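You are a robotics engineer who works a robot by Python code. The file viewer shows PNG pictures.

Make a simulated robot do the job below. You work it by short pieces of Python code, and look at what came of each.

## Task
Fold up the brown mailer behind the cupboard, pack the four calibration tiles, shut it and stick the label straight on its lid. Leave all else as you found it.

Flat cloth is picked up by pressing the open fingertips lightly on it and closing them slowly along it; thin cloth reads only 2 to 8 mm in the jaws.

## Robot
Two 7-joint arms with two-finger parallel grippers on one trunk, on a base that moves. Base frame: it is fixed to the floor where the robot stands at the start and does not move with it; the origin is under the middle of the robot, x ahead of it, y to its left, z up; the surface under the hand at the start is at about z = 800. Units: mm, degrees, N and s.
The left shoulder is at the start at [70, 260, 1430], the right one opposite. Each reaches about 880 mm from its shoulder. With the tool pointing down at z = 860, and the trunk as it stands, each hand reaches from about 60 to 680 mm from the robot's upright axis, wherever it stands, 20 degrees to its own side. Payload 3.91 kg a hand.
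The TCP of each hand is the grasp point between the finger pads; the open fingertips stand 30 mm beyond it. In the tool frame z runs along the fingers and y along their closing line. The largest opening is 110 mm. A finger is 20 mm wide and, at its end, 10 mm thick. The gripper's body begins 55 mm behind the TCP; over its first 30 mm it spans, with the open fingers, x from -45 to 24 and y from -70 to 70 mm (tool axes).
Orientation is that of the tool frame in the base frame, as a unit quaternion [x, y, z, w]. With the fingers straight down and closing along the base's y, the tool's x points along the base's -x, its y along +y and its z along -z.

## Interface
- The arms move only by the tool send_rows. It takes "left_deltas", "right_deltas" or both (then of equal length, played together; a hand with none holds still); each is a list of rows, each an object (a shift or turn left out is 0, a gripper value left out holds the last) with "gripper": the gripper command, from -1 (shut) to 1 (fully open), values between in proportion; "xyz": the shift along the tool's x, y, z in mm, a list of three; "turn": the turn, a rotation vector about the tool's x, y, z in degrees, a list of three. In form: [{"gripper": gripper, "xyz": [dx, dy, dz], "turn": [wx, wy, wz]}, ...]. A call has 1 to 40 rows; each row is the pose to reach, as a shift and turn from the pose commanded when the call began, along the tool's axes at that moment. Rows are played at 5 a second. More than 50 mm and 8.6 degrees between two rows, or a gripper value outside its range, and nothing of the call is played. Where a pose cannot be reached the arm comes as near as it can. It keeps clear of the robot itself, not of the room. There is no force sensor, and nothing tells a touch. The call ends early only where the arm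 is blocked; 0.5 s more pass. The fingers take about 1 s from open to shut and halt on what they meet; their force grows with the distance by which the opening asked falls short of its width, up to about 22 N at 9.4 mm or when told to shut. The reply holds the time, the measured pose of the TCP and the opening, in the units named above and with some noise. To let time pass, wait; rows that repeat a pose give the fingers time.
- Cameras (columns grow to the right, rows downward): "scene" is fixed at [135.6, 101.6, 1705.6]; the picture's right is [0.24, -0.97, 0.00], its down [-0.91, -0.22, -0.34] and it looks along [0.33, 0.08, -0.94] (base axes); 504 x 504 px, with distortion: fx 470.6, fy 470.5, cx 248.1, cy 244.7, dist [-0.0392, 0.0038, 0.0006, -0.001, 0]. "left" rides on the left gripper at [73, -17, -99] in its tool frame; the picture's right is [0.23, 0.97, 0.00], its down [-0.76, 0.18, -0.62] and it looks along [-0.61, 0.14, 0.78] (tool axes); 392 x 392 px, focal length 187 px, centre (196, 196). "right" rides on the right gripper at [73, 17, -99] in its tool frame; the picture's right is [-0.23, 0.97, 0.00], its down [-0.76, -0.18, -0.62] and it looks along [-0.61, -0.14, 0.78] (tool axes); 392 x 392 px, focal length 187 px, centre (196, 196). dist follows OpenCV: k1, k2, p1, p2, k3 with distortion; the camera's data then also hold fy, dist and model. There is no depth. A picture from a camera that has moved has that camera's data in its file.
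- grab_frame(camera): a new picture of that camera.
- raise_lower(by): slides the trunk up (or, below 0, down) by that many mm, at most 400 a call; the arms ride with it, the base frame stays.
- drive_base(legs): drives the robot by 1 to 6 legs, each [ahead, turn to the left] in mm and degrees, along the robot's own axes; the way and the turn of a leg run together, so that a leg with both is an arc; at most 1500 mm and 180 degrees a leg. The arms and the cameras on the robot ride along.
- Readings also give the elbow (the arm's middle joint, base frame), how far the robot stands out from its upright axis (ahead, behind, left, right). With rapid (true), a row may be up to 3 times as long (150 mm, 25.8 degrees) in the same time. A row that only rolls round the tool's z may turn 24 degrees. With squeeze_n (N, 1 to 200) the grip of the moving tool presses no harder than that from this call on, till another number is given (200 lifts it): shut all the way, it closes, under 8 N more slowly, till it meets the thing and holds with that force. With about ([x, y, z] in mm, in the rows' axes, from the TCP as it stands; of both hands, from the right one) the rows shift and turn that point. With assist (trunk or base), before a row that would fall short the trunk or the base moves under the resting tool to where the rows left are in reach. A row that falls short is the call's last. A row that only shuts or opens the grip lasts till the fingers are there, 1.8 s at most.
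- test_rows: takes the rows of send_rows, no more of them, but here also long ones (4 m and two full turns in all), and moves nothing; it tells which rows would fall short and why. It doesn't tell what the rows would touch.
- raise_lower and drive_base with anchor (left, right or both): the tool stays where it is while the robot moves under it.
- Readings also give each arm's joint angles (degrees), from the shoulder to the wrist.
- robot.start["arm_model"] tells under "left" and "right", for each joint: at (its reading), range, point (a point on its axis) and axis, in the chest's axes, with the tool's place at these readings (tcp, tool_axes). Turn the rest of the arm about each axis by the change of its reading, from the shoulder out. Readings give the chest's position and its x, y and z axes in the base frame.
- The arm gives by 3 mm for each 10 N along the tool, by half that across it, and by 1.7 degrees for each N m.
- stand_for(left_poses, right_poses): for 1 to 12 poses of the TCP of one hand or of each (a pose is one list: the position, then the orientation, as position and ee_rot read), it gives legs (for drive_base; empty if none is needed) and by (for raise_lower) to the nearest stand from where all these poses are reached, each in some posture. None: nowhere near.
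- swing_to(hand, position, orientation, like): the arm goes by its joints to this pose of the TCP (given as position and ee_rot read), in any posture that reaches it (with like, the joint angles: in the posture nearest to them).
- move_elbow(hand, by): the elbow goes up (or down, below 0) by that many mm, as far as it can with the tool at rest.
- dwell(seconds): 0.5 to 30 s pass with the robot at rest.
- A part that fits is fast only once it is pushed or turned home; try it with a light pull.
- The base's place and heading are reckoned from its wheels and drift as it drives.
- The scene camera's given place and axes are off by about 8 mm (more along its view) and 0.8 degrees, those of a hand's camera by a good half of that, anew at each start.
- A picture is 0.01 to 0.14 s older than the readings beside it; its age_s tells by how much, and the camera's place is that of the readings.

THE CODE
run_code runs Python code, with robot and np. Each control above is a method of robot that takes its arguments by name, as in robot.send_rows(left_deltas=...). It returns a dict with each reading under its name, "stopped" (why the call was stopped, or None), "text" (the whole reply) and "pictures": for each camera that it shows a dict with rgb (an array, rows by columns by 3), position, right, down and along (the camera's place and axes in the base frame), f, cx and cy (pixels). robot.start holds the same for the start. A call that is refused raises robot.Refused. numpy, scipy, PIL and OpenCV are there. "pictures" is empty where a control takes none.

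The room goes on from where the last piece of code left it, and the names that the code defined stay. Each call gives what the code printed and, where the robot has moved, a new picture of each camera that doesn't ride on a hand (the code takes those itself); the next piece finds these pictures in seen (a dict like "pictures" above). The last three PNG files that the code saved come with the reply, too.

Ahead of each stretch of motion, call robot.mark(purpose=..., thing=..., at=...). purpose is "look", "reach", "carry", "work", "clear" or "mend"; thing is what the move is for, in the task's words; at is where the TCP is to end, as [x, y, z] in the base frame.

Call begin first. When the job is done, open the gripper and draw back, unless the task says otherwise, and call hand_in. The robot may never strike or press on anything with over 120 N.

Request:
begin()

```text
The code runs in /workdir/runs/start0.
t: 0.0
left_position: [603.9, 184.9, 1013.8]
left_ee_rot: [0.0, 1.0, -0.001, 0.0]
left_opening: 109.9
left_joint angles: [33.7, -6.3, 0.0, 74.7, -15.9, -109.2, 18.5]
left_elbow: [304.6, 220.5, 1135.5]
right_position: [455.7, -164.8, 940.9]
right_ee_rot: [0.0, 1.0, 0.0, 0.0]
right_opening: 109.8
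right_joint angles: [8.9, -6.0, -6.4, 98.6, -15.4, -108.8, 21.8]
right_elbow: [156.4, -218.1, 1062.6]
trunk travel left (down, up): [-940.0, 0.0]
robot x, y, heading: [0.4, 0.5, -0.1]
stands out: [652.0, 284.0, 323.0, 323.0]
chest position: [0.1, -0.3, 1429.3]
chest axes: [[1.0, 0.0, -0.0002], [0.0, 1.0, 0.0], [0.0002, 0.0, 1.0]]
at 0 s; pictures: scene
```

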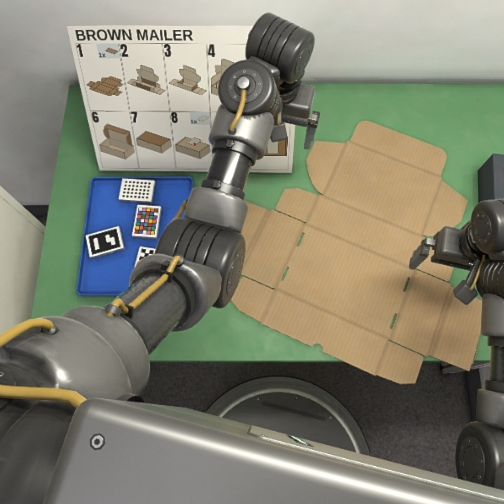

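```python
from PIL import Image
import cv2, json
print({k:(type(v)) for k,v in robot.start.items()})
print(robot.start['text'])
print(robot.start['arm_model'])
def save(p,name,scale=2):
    im=Image.fromarray(p['rgb'])
    im=im.resize((int(im.width*scale),int(im.height*scale)),Image.LANCZOS)
    im.save(name)
P={}
for c in ['scene','left','right']:
    r=robot.grab_frame(camera=c)
    P[c]=r['pictures'][c]
    print({k:v for k,v in P[c].items() if k!='rgb'})
    save(P[c],c+'0.png',2.5 if c!='scene' else 2)
```

```text
{'stopped': <class 'NoneType'>, 'text': <class 'str'>, 't': <class 'float'>, 'left_position': <class 'list'>, 'left_ee_rot': <class 'list'>, 'left_opening': <class 'float'>, 'left_joint angles': <class 'list'>, 'left_elbow': <class 'list'>, 'right_position': <class 'list'>, 'right_ee_rot': <class 'list'>, 'right_opening': <class 'float'>, 'right_joint angles': <class 'list'>, 'right_elbow': <class 'list'>, 'trunk travel left (down, up)': <class 'list'>, 'robot x, y, heading': <class 'list'>, 'stands out': <class 'list'>, 'chest position': <class 'list'>, 'chest axes': <class 'list'>, 'pictures': <class 'dict'>, 'arm_model': <class 'dict'>}
t: 0.0
left_position: [603.9, 184.9, 1013.8]
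left_ee_rot: [0.0, 1.0, -0.001, 0.0]
left_opening: 109.9
left_joint angles: [33.7, -6.3, 0.0, 74.7, -15.9, -109.2, 18.5]
left_elbow: [304.6, 220.5, 1135.5]
right_position: [455.7, -164.8, 940.9]
right_ee_rot: [0.0, 1.0, 0.0, 0.0]
right_opening: 109.8
right_joint angles: [8.9, -6.0, -6.4, 98.6, -15.4, -108.8, 21.8]
right_elbow: [156.4, -218.1, 1062.6]
trunk travel left (down, up): [-940.0, 0.0]
robot x, y, heading: [0.4, 0.5, -0.1]
stands out: [652.0, 284.0, 323.0, 323.0]
chest position: [0.1, -0.3, 1429.3]
chest axes: [[1.0, 0.0, -0.0002], [0.0, 1.0, 0.0], [0.0002, 0.0, 1.0]]
{'left': {'at': [33.71, -6.31, 0.03, 74.69, -15.93, -109.25, 18.54], 'range': [[-66.0, 170.0], [-23.0, 147.0], [-147.0, 147.0], [2.0, 144.0], [-84.0, 84.0], [-115.0, 115.0], [-172.0, 172.0]], 'point': [[69.8, 187.8, 0.1], [69.8, 260.1, 0.1], [132.4, 247.7, -93.8], [304.3, 218.5, -295.5], [534.0, 208.6, -251.2], [603.4, 185.4, -225.6], [603.4, 185.3, -280.6]], 'axis': [[0.0, -1.0, 0.0], [0.8318, 0.0, 0.5551], [-0.5517, 0.11, 0.8267], [-0.0606, -0.9939, 0.0918], [-0.3125, 0.1062, 0.9439], [-0.3184, -0.948, 0.0013], [-0.0001, 0.0014, 1.0]], 'slides': [False, False, False, False, False, False, False], 'tcp': [603.4, 185.1, -415.6], 'tool_axes': [[-1.0, 0.0004, -0.0001], [0.0004, 1.0, -0.0014], [0.0001, -0.0014, -1.0]]}, 'right': {'at': [8.86, -5.99, -6.35, 98.65, -15.39, -108.77, 21.83], 'range': [[-66.0, 170.0], [-23.0, 147.0], [-147.0, 147.0], [2.0, 144.0], [-84.0, 84.0], [-115.0, 115.0], [-172.0, 172.0]], 'point': [[69.8, -187.8, 0.1], [69.8, -260.2, 0.1], [87.2, -248.3, -111.5], [158.2, -217.3, -366.6], [387.0, -191.9, -323.9], [455.1, -164.6, -299.0], [455.2, -164.6, -354.0]], 'axis': [[0.0, -1.0, 0.0], [-0.988, 0.0, -0.1542], [0.1533, 0.1043, -0.9827], [0.1253, -0.9884, -0.0854], [0.299, 0.1197, -0.9467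], [0.3718, -0.9283, 0.0001], [0.0003, 0.0, -1.0]], 'slides': [False, False, False, False, False, False, False], 'tcp': [455.2, -164.6, -489.0], 'tool_axes': [[-1.0, 0.0001, -0.0003], [0.0001, 1.0, 0.0], [0.0003, 0.0, -1.0]]}}
{'position': array([ 135.6,  101.6, 1705.6]), 'right': array([ 0.2363, -0.9717,  0.    ]), 'down': array([-0.9127, -0.2219, -0.3431]), 'along': array([ 0.3334,  0.0811, -0.9393]), 'f': 470.6, 'cx': 248.1, 'cy': 244.7, 'fy': 470.5, 'dist': array([-0.0392,  0.0038,  0.0006, -0.001 ,  0.    ]), 'model': 'radial', 'age_s': 0.036}
{'position': array([ 529.5,  167.9, 1112.9]), 'right': array([-2.273e-01,  9.738e-01, -7.000e-04]), 'down': array([0.7623, 0.1785, 0.6222]), 'along': array([ 0.606 ,  0.1409, -0.7829]), 'f': 187.3, 'cx': 196.0, 'cy': 196.0, 'age_s': 0.017}
{'position': array([ 382.3, -148.5, 1039.6]), 'right': array([0.228 , 0.9736, 0.001 ]), 'down': array([ 0.7611, -0.1789,  0.6235]), 'along': array([ 0.6073, -0.1414, -0.7819]), 'f': 187.3, 'cx': 196.0, 'cy': 196.0, 'age_s': 0.019}
at 0 s; pictures: scene0.png, left0.png, right0.png
```

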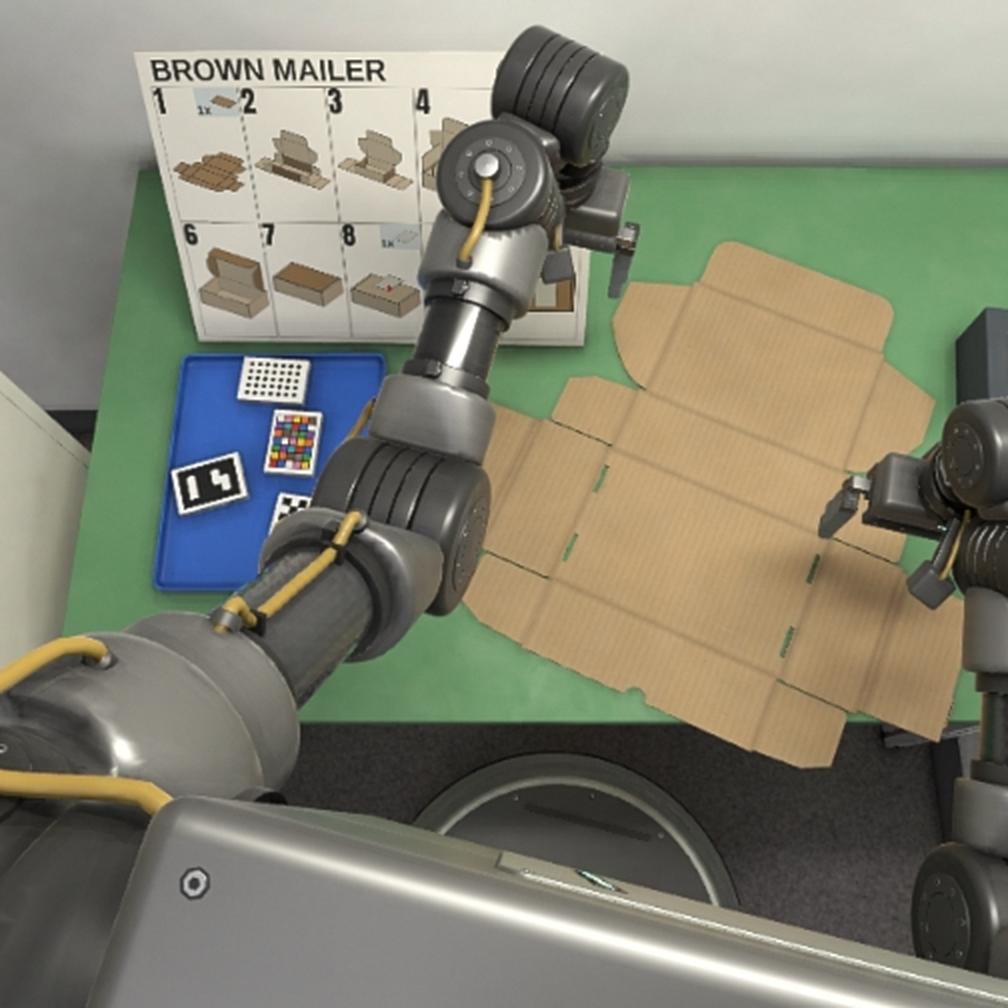

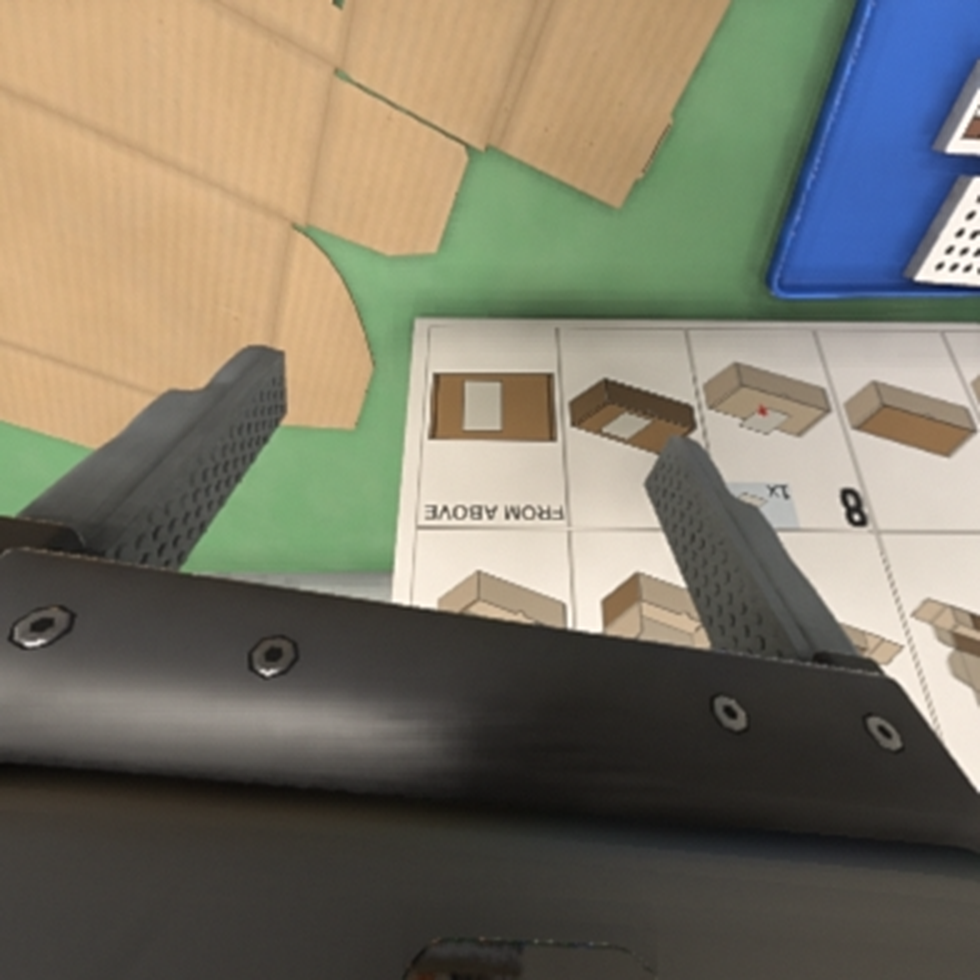

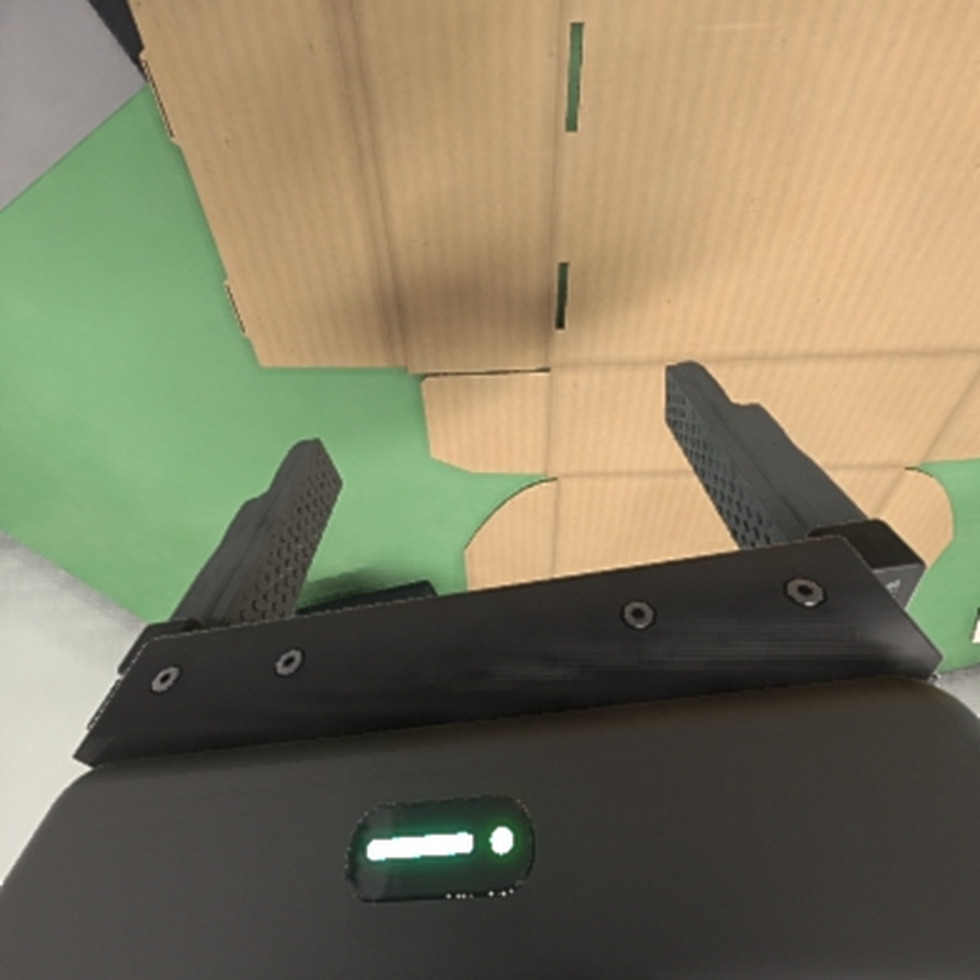

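```python
def grab(c,n=1):
    ps=[robot.grab_frame(camera=c)['pictures'][c] for i in range(n)]
    p=dict(ps[-1]); p['rgb']=np.mean([q['rgb'].astype(float) for q in ps],0).round().astype(np.uint8)
    return p
def proj(p,X):
    X=np.asarray(X,float); d=X-p['position']
    x=d@p['right']; y=d@p['down']; z=d@p['along']
    x=x/z;y=y/z
    if 'dist' in p and p['dist'] is not None:
        k1,k2,p1,p2,k3=p['dist']; r2=x*x+y*y; c=1+k1*r2+k2*r2*r2+k3*r2**3
        x,y=x*c+2*p1*x*y+p2*(r2+2*x*x), y*c+p1*(r2+2*y*y)+2*p2*x*y
    return np.stack([p['cx']+p['f']*x,p['cy']+p.get('fy',p['f'])*y],-1)
def ray(p,uv):
    uv=np.asarray(uv,float)
    x=(uv[...,0]-p['cx'])/p['f']; y=(uv[...,1]-p['cy'])/p.get('fy',p['f'])
    if 'dist' in p and p['dist'] is not None:
        k1,k2,p1,p2,k3=p['dist']; x0,y0=x,y
        for i in range(10):
            r2=x*x+y*y; c=1+k1*r2+k2*r2*r2+k3*r2**3
            x,y=(x0-2*p1*x*y-p2*(r2+2*x*x))/c,(y0-p1*(r2+2*y*y)-2*p2*x*y)/c
    return x[...,None]*p['right']+y[...,None]*p['down']+p['along']
def onz(p,uv,z):
    d=ray(p,uv); t=(z-p['position'][2])/d[...,2]
    return p['position']+t[...,None]*d
def crop(p,box,name,s=5):
    im=Image.fromarray(p['rgb']).crop(box); im=im.resize((im.width*s,im.height*s),Image.BICUBIC); im.save(name)
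def topview(p,z,xr,yr,s=1.5,grid=50,name=None):
    xs=np.arange(xr[1],xr[0],-1/s); ys=np.arange(yr[1],yr[0],-1/s)
    X,Y=np.meshgrid(xs,ys,indexing='ij')
    W=np.stack([X,Y,np.full_like(X,z)],-1)
    uv=proj(p,W).astype(np.float32)
    uv[((W-p['position'])@p['along'])<1]=-10
    im=cv2.remap(p['rgb'],uv[...,0],uv[...,1],cv2.INTER_CUBIC).copy()
    if grid:
        for x in range(int(np.ceil(xr[0]/grid))*grid,int(xr[1]),grid):
            r=int((xr[1]-x)*s); cv2.line(im,(0,r),(12,r),(255,0,0),1); cv2.putText(im,str(x),(14,r+4),0,0.4,(255,0,0),1)
            for y in range(int(np.ceil(yr[0]/grid))*grid,int(yr[1]),grid):
                c=int((yr[1]-y)*s); cv2.circle(im,(c,r),1,(255,0,0),-1)
        for y in range(int(np.ceil(yr[0]/grid))*grid,int(yr[1]),grid):
            c=int((yr[1]-y)*s); cv2.putText(im,str(y),(c-12,12),0,0.4,(255,0,0),1)
    if name: Image.fromarray(im).save(name)
    return im
S0=grab('scene',8); L0=grab('left',8); R0=grab('right',8)
crop(S0,(65,20,305,180),'a.png',6)
im=Image.fromarray(L0['rgb']).crop((150,120,392,290)).rotate(180); im.resize((im.width*6,im.height*6),Image.BICUBIC).save('b.png')
topview(S0,800,(100,850),(-450,600),1.2,name='c.png');
```

```text
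at 0 s; pictures: a.png, b.png, c.png
```

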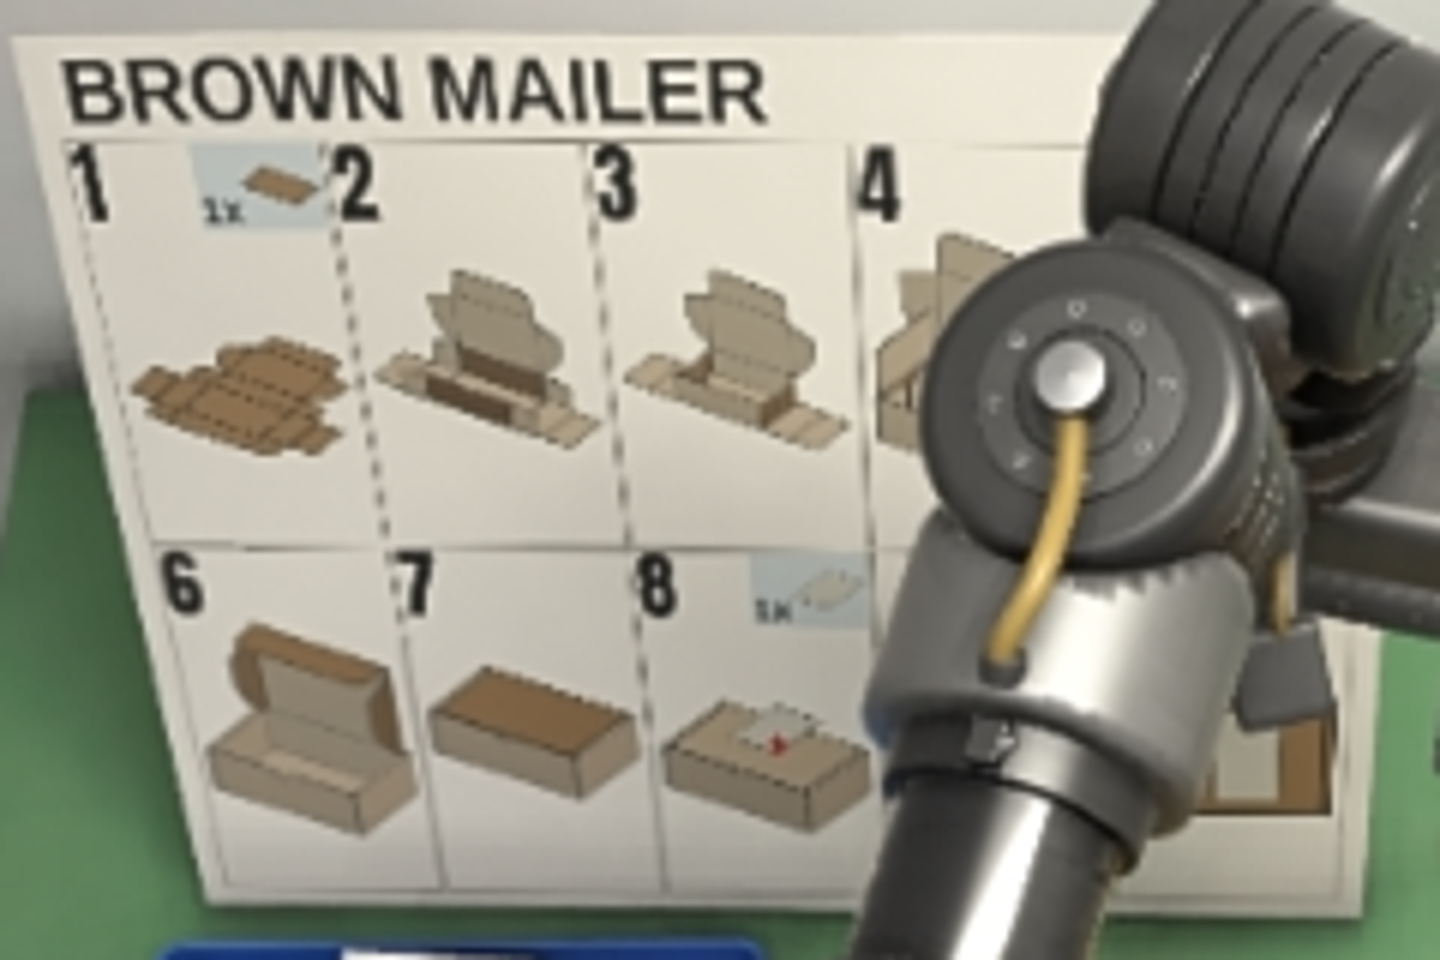

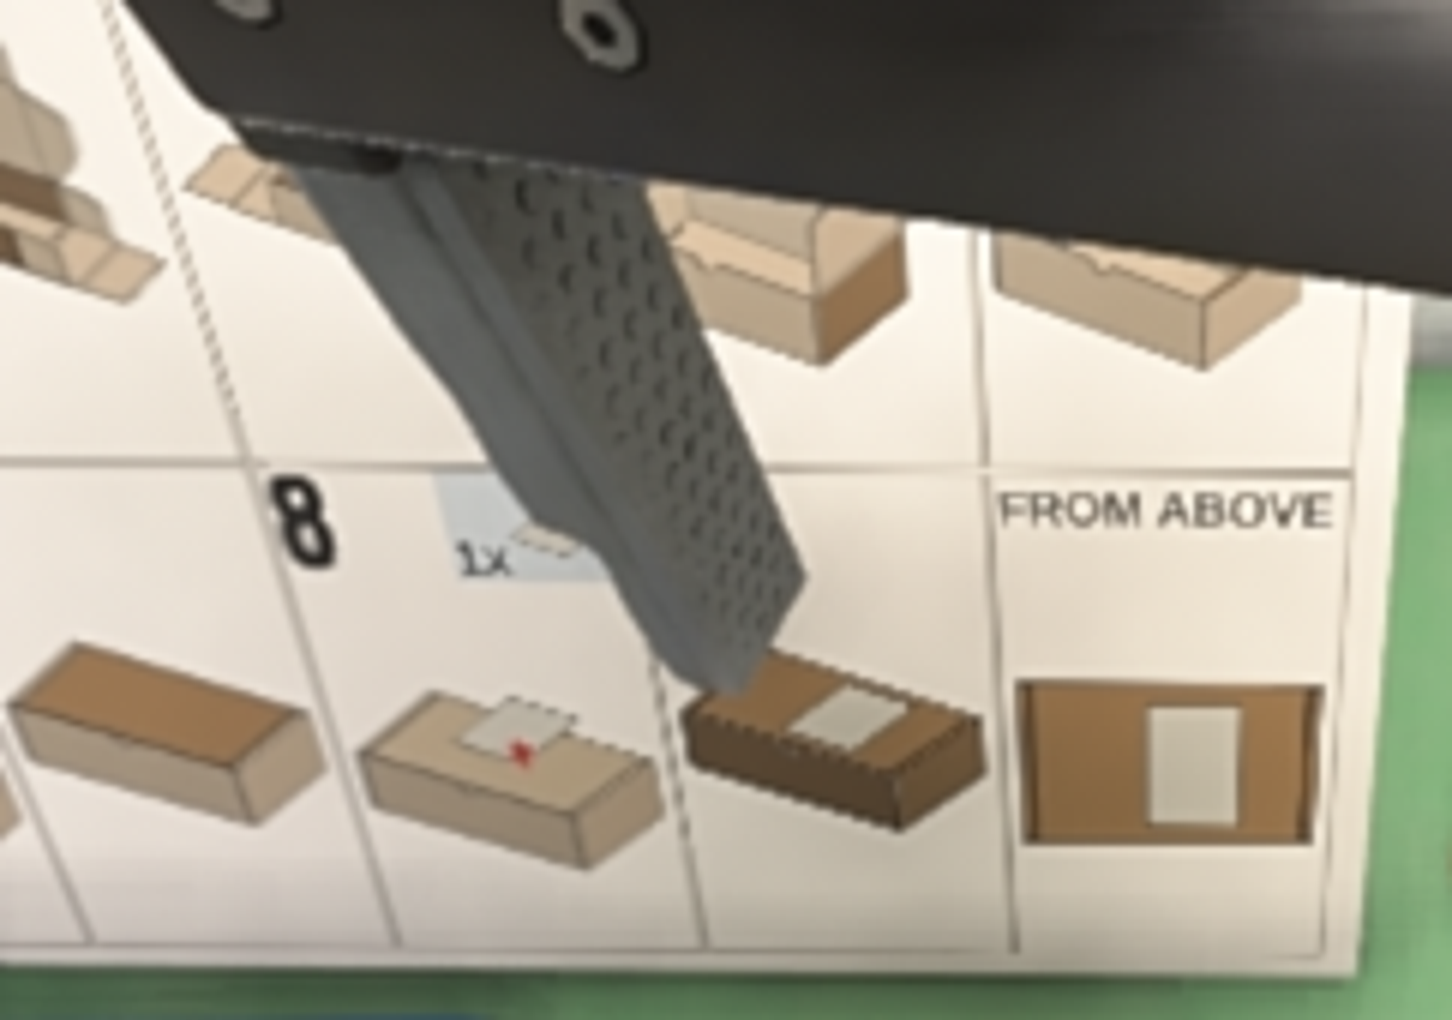

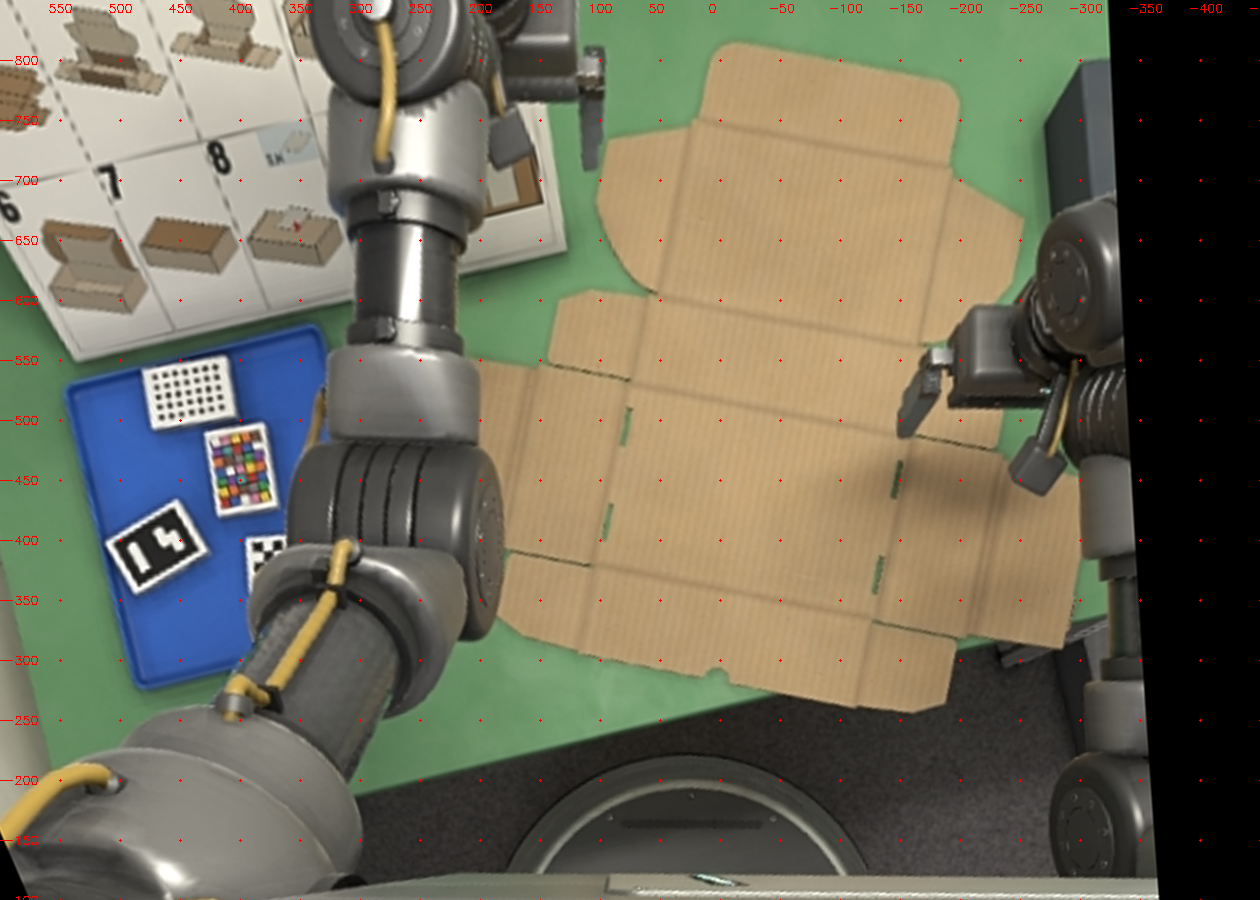

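```python
topview(L0,800,(330,830),(-200,450),2,name='a.png')
topview(R0,800,(280,830),(-450,200),2,name='b.png')
topview(S0,800,(230,830),(-350,250),2,name='c.png');
```

```text
at 0 s; pictures: a.png, b.png, c.png
```

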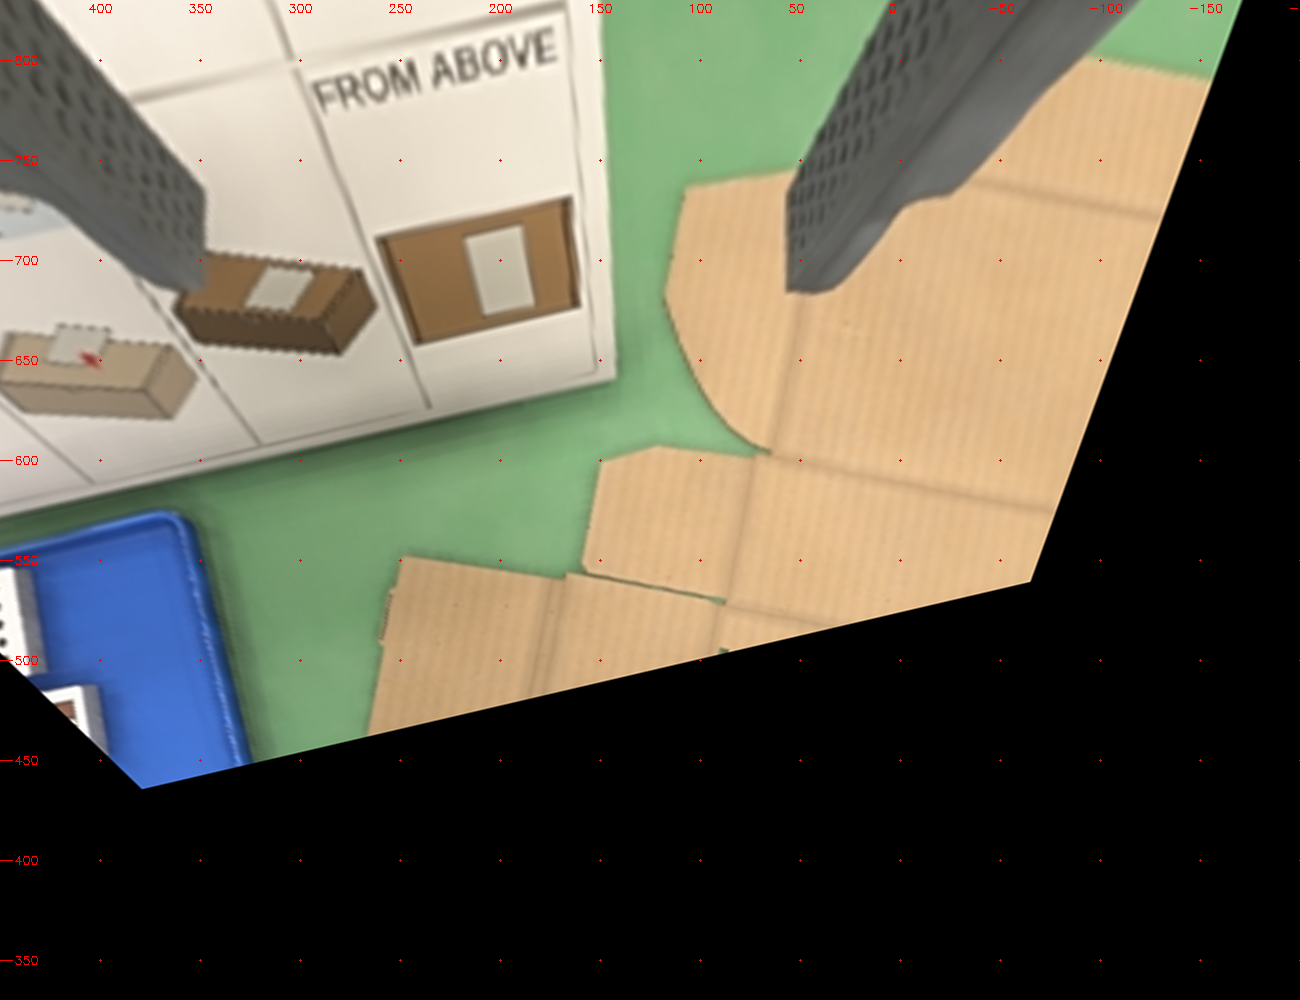

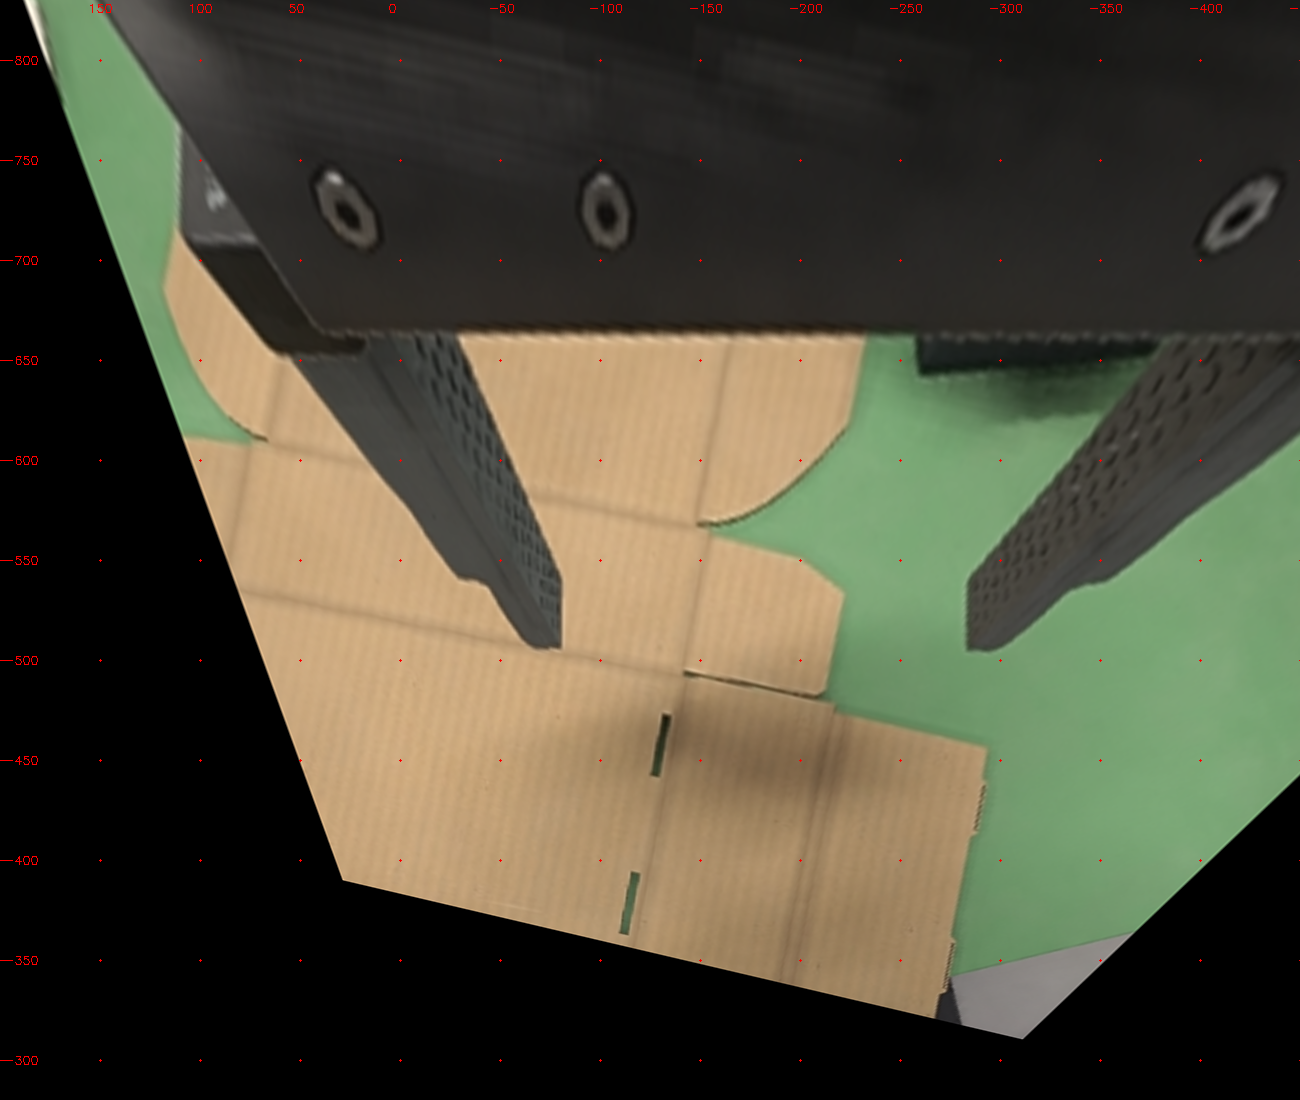

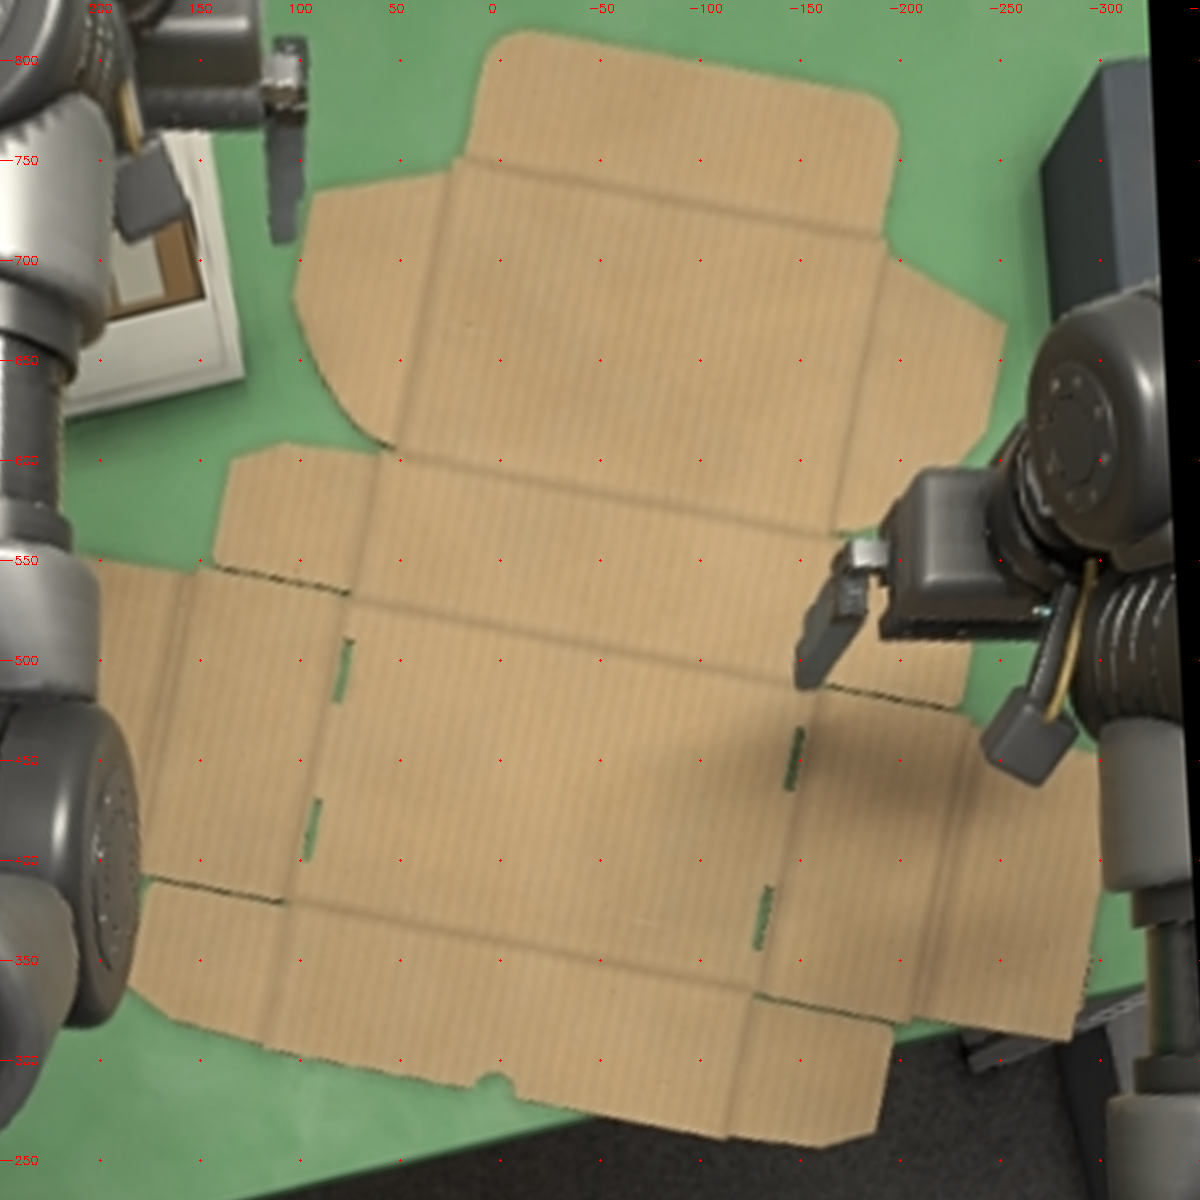

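```python
from scipy.spatial.transform import Rotation as Rot
from scipy.optimize import least_squares
st=robot.grab_frame(camera='scene'); print(st['text'])
def cropg(p,box,s=8,pts=None):
    im=Image.fromarray(p['rgb']).crop(box); im=np.array(im.resize((im.width*s,im.height*s),Image.BICUBIC))
    for x in range((box[0]//10+1)*10,box[2],10):
        c=int((x-box[0]+0.5)*s); cv2.line(im,(c,0),(c,8),(255,0,0),1); cv2.putText(im,str(x),(c-12,20),0,0.4,(255,0,0),1)
    for y in range((box[1]//10+1)*10,box[3],10):
        r=int((y-box[1]+0.5)*s); cv2.line(im,(0,r),(8,r),(255,0,0),1); cv2.putText(im,str(y),(10,r+4),0,0.4,(255,0,0),1)
    if pts is not None:
        for q in pts: cv2.circle(im,(int((q[0]-box[0]+0.5)*s),int((q[1]-box[1]+0.5)*s)),2,(255,0,255),-1)
    return im
def fingerpts(op=110):
    return np.array([[sx*10,sy*(op/2+t),30] for sx in(-1,1) for sy in(-1,1) for t in(0,10)]+[[sx*10,sy*(op/2),z] for sx in(-1,1) for sy in(-1,1) for z in(0,-30)])
Rl=Rot.from_quat(robot.start['left_ee_rot']); Rr=Rot.from_quat(robot.start['right_ee_rot'])
fl=proj(L0,Rl.apply(fingerpts())+robot.start['left_position']); fr=proj(R0,Rr.apply(fingerpts())+robot.start['right_position'])
Image.fromarray(np.vstack([np.hstack([cropg(L0,(40,125,130,235),6,fl),cropg(L0,(245,160,335,270),6,fl)]),np.hstack([cropg(R0,(60,160,150,270),6,fr),cropg(R0,(255,130,345,240),6,fr)])])).save('a.png')
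Image.fromarray(cropg(L0,(100,0,310,180),6)).save('b.png')
Image.fromarray(cropg(R0,(40,0,250,240),5)).save('c.png')
```

```text
taken
at 0 s; pictures: a.png, b.png, c.png
```

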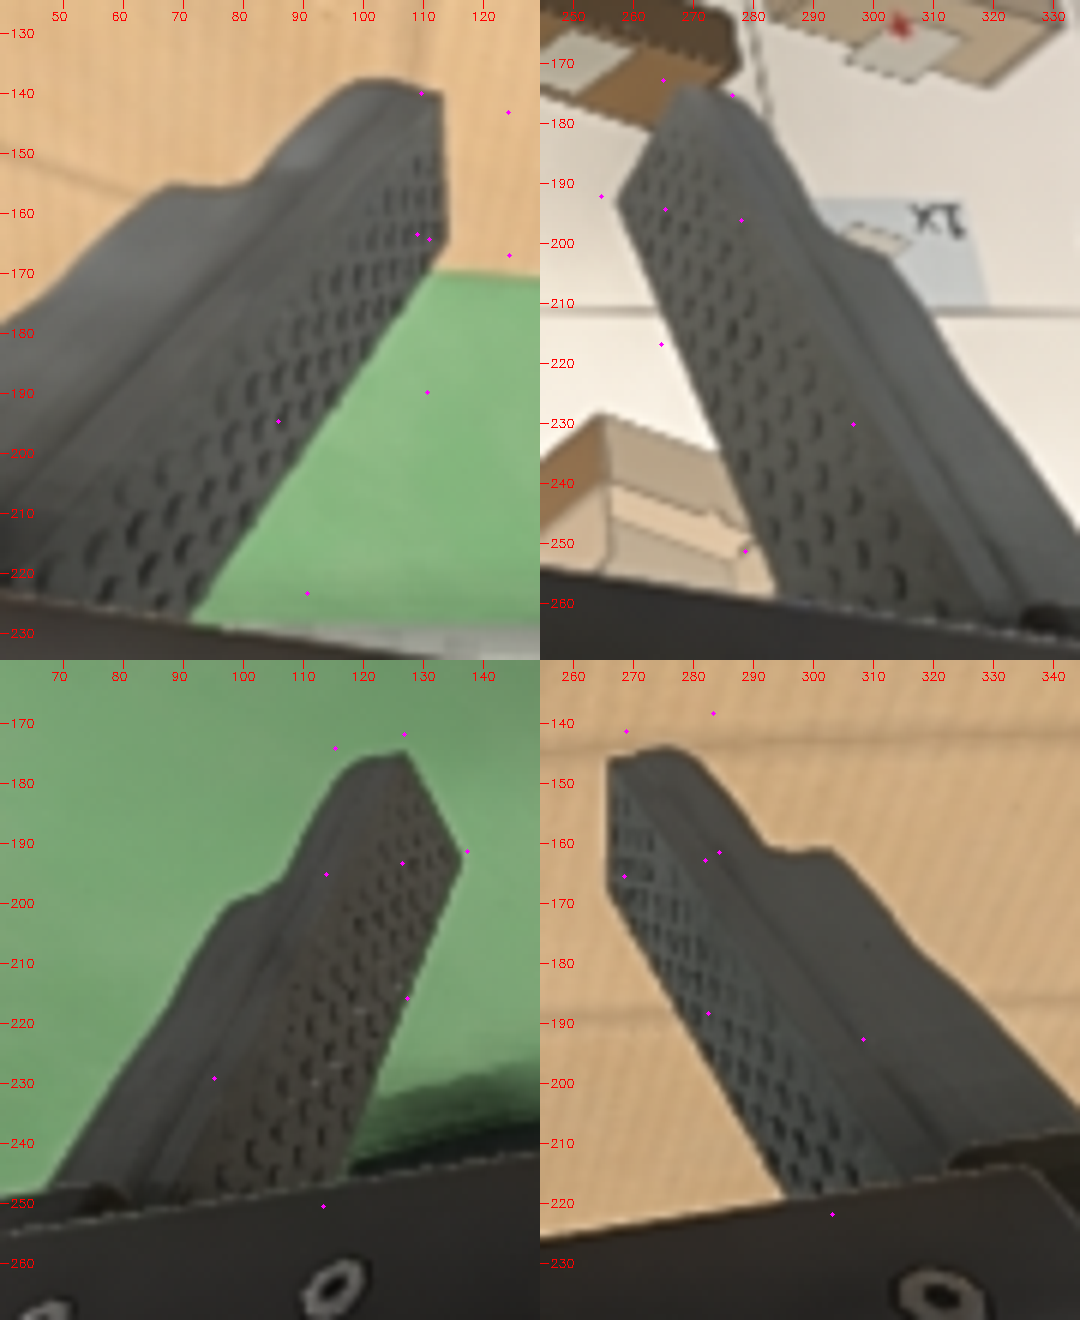

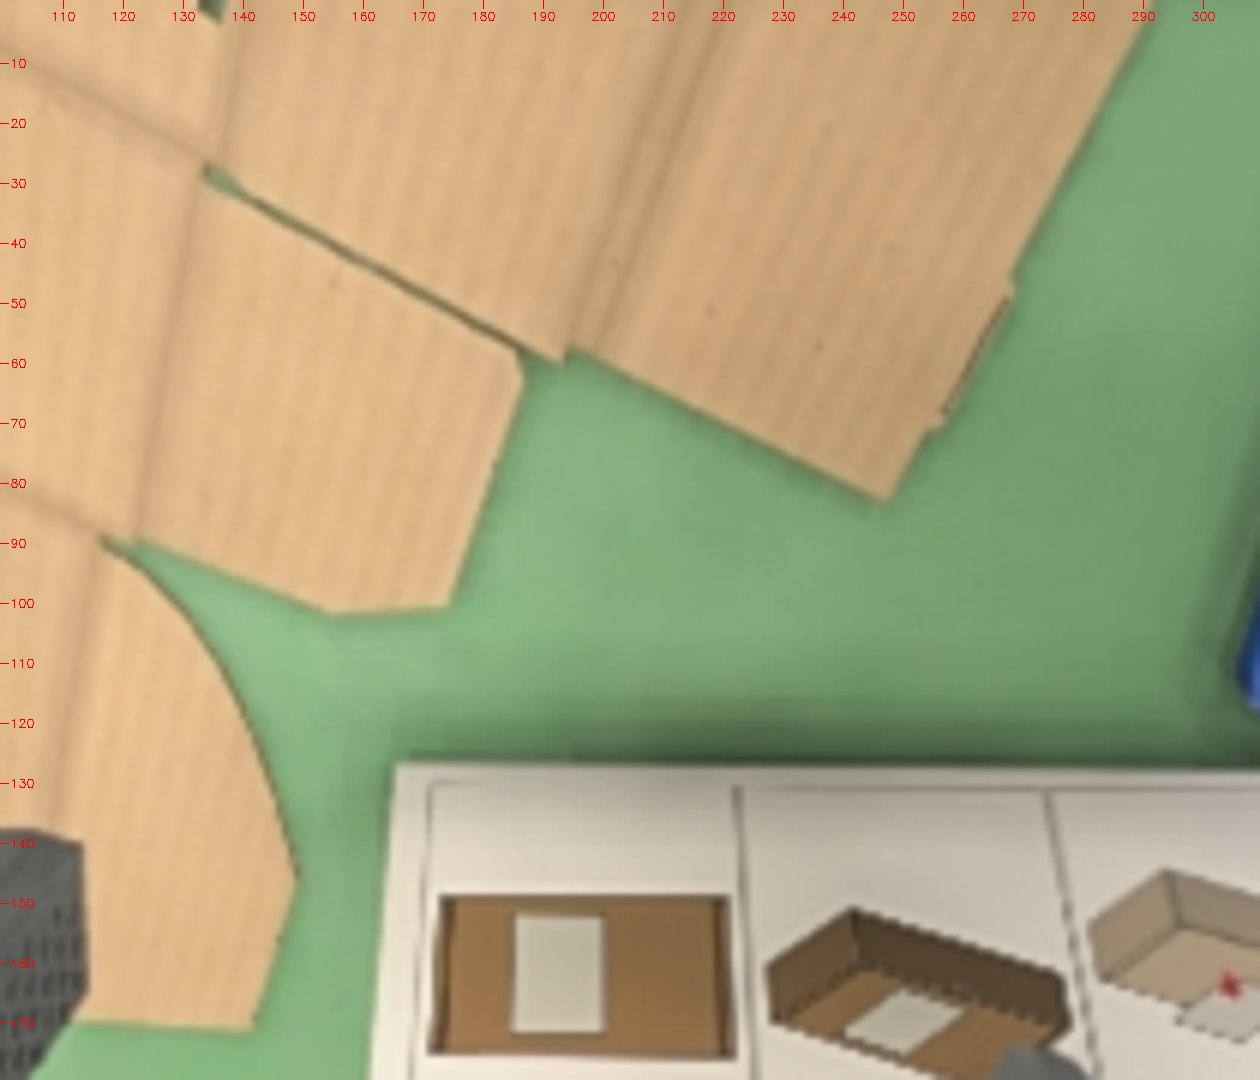

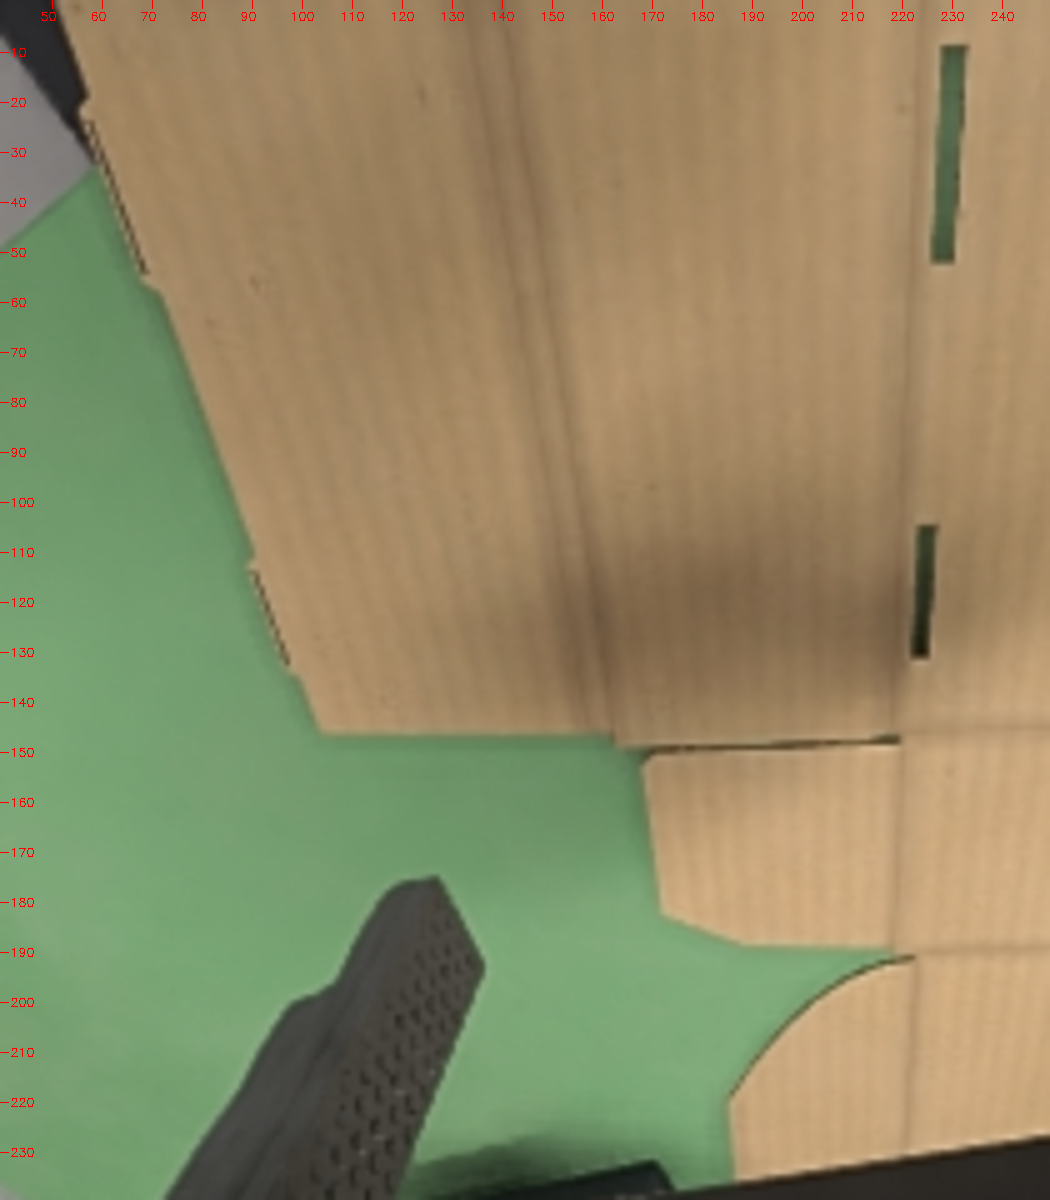

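```python
def tv2px(p,c,r,xr,yr,s=2,z=800): return proj(p,[xr[1]-r/s,yr[1]-c/s,z])
tl=lambda c,r:tv2px(L0,c,r,(330,830),(-200,450)); tr=lambda c,r:tv2px(R0,c,r,(280,830),(-450,200)); ts=lambda c,r:tv2px(S0,c,r,(230,830),(-350,250))
def cp(c,r,box,s): return np.array([box[0]+c/s-0.5,box[1]+r/s-0.5])
cl=lambda c,r:cp(c,r,(100,0),6); cr=lambda c,r:cp(c,r,(40,0),5)
obs={'A':{'L':cl(252,1032),'S':ts(314,192)},'B':{'L':cl(300,880),'S':ts(293,297),'R':tr(163,288)},
'C':{'L':cl(102,537),'S':ts(396,447),'R':tr(268,440)},'D':{'L':cl(335,616),'S':ts(285,442)},'E':{'L':cl(452,607),'S':ts(231,459)},
'F':{'L':cl(524,372),'S':ts(214,557)},'G':{'L':cl(205,171),'S':ts(351,594)},'H':{'L':cl(563,367),'S':ts(197,569)},'I':{'L':cl(396,762),'S':ts(244,377)},
'J':{'R':cr(915,957),'S':ts(834,535)},'K':{'R':cr(920,660),'S':ts(801,728)},'L':{'R':cr(927,524),'S':ts(790,790)},'M':{'R':cr(942,264),'S':ts(769,887)},'N':{'R':cr(954,44),'S':ts(757,949)},
'O':{'R':cr(615,748),'S':ts(972,715)},'P':{'R':cr(728,1103),'S':ts(984,435)},'Q':{'L':cl(212,18),'S':ts(349,638)}}
del obs['Q']
def corr(p,c,Rt=None):
    # c: 3 rot (rad, camera axes), 3 shift (mm, camera axes)
    M=np.stack([p['right'],p['down'],p['along']],1); U,_,Vt=np.linalg.svd(M); M=U@Vt
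    M2=M@Rot.from_rotvec(c[:3]).as_matrix(); q=dict(p); q['right'],q['down'],q['along']=M2.T; q['position']=p['position']+M@c[3:]; return q
fo={'L':[((1,-1),(113.3,140.2)),((-1,-1),(114.5,164.7)),((1,1),(267,174)),((-1,1),(257.3,193.2))],
    'R':[((1,-1),(127.2,174.6)),((-1,-1),(136.5,192.5)),((1,1),(265.6,146)),((-1,1),(265.5,167.5))]}
fline={'L':[(-1,(91,228)),(1,(284.3,258.5))],'R':[(-1,(115.5,246.5)),(1,(295.5,219.5))]}
cams0={'S':S0,'L':L0,'R':R0}; TP={'L':(Rl,np.array(robot.start['left_position'])),'R':(Rr,np.array(robot.start['right_position']))}
names=list(obs); flat=['G','K','L','M','N']
def res(x):
    cs={k:corr(cams0[k],x[6*i:6*i+6]) for i,k in enumerate('SLR')}
    r=[]
    r+=list(x[0:3]/np.radians(0.6))+list(x[3:6]/np.array([5,5,8]))
    for i in(1,2): r+=list(x[6*i:6*i+3]/np.radians(0.35))+list(x[6*i+3:6*i+6]/3)
    hw,tz,hy,z0=x[18:22]; r+=[(hw-10)/1,(tz-30)/1,(hy-55)/0.5,(z0-803)/10]
    for k in 'LR':
        R,t=TP[k]
        for (sx,sy),uv in fo[k]: r+=list((proj(cs[k],R.apply([sx*hw,sy*hy,tz])+t)-uv)/0.7)
    Xs=x[22:].reshape(-1,3)
    for n,X in zip(names,Xs):
        for k,uv in obs[n].items(): r+=list((proj(cs[k],X)-uv)/0.5)
        if n in flat: r.append((X[2]-z0)/0.3)
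    return np.array(r)
x0=np.r_[np.zeros(18),10,30,55,803,np.concatenate([onz(S0,obs[n]['S'],803) for n in names])]
sol=least_squares(res,x0,x_scale='jac'); x=sol.x
cov=np.linalg.inv(sol.jac.T@sol.jac); sd=np.sqrt(np.diag(cov))
np.set_printoptions(precision=2,suppress=True,linewidth=160)
print(sol.cost)
for i in range(3): print(np.degrees(x[6*i:6*i+3]),x[6*i+3:6*i+6],sd[6*i+3:6*i+6])
print(x[18:22],sd[18:22])
for n,X,s in zip(names,x[22:].reshape(-1,3),sd[22:].reshape(-1,3)): print(n,X,s)
CAL={'scene':x[0:6],'left':x[6:12],'right':x[12:18]}
```

```text
14.563735202412564
[ 0.28 -0.78 -0.23] [-3.91 -1.47  2.41] [4.24 4.4  3.19]
[-0.12  0.03 -0.32] [ 2.49 -0.87 10.26] [0.88 0.93 1.27]
[ 0.17  0.29 -0.16] [ 0.46 -0.55 -4.72] [0.89 0.97 1.37]
[  9.35  29.39  55.46 801.91] [0.22 0.92 0.43 2.21]
A [736.59 113.49 801.03] [5.94 1.51 8.61]
B [682.8  123.84 801.67] [1.96 1.08 2.92]
C [607.35  71.23 801.23] [1.4  0.99 2.36]
D [611.47 126.81 800.53] [1.96 1.13 4.96]
E [603.03 154.31 799.75] [1.9  1.05 5.27]
F [552.46 162.19 803.19] [1.28 0.97 3.91]
G [535.16  93.37 801.9 ] [1.23 0.95 2.22]
H [549.93 170.49 795.88] [1.3  1.01 3.96]
I [641.48 146.89 805.52] [3.01 1.12 6.85]
J [ 563.71 -145.41  803.84] [2.63 0.99 4.  ]
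K [ 469.71 -130.82  801.91] [1.17 0.76 2.23]
L [ 438.19 -125.06  801.93] [1.04 0.74 2.23]
M [ 390.21 -115.58  801.9 ] [0.92 0.74 2.22]
N [ 358.86 -109.64  801.92] [0.94 0.76 2.22]
O [ 478.02 -217.42  795.37] [ 7.03  5.52 17.89]
P [ 614.31 -220.13  803.23] [3.5  1.78 4.63]
at 0 s; pictures: none, as the robot has not moved
```

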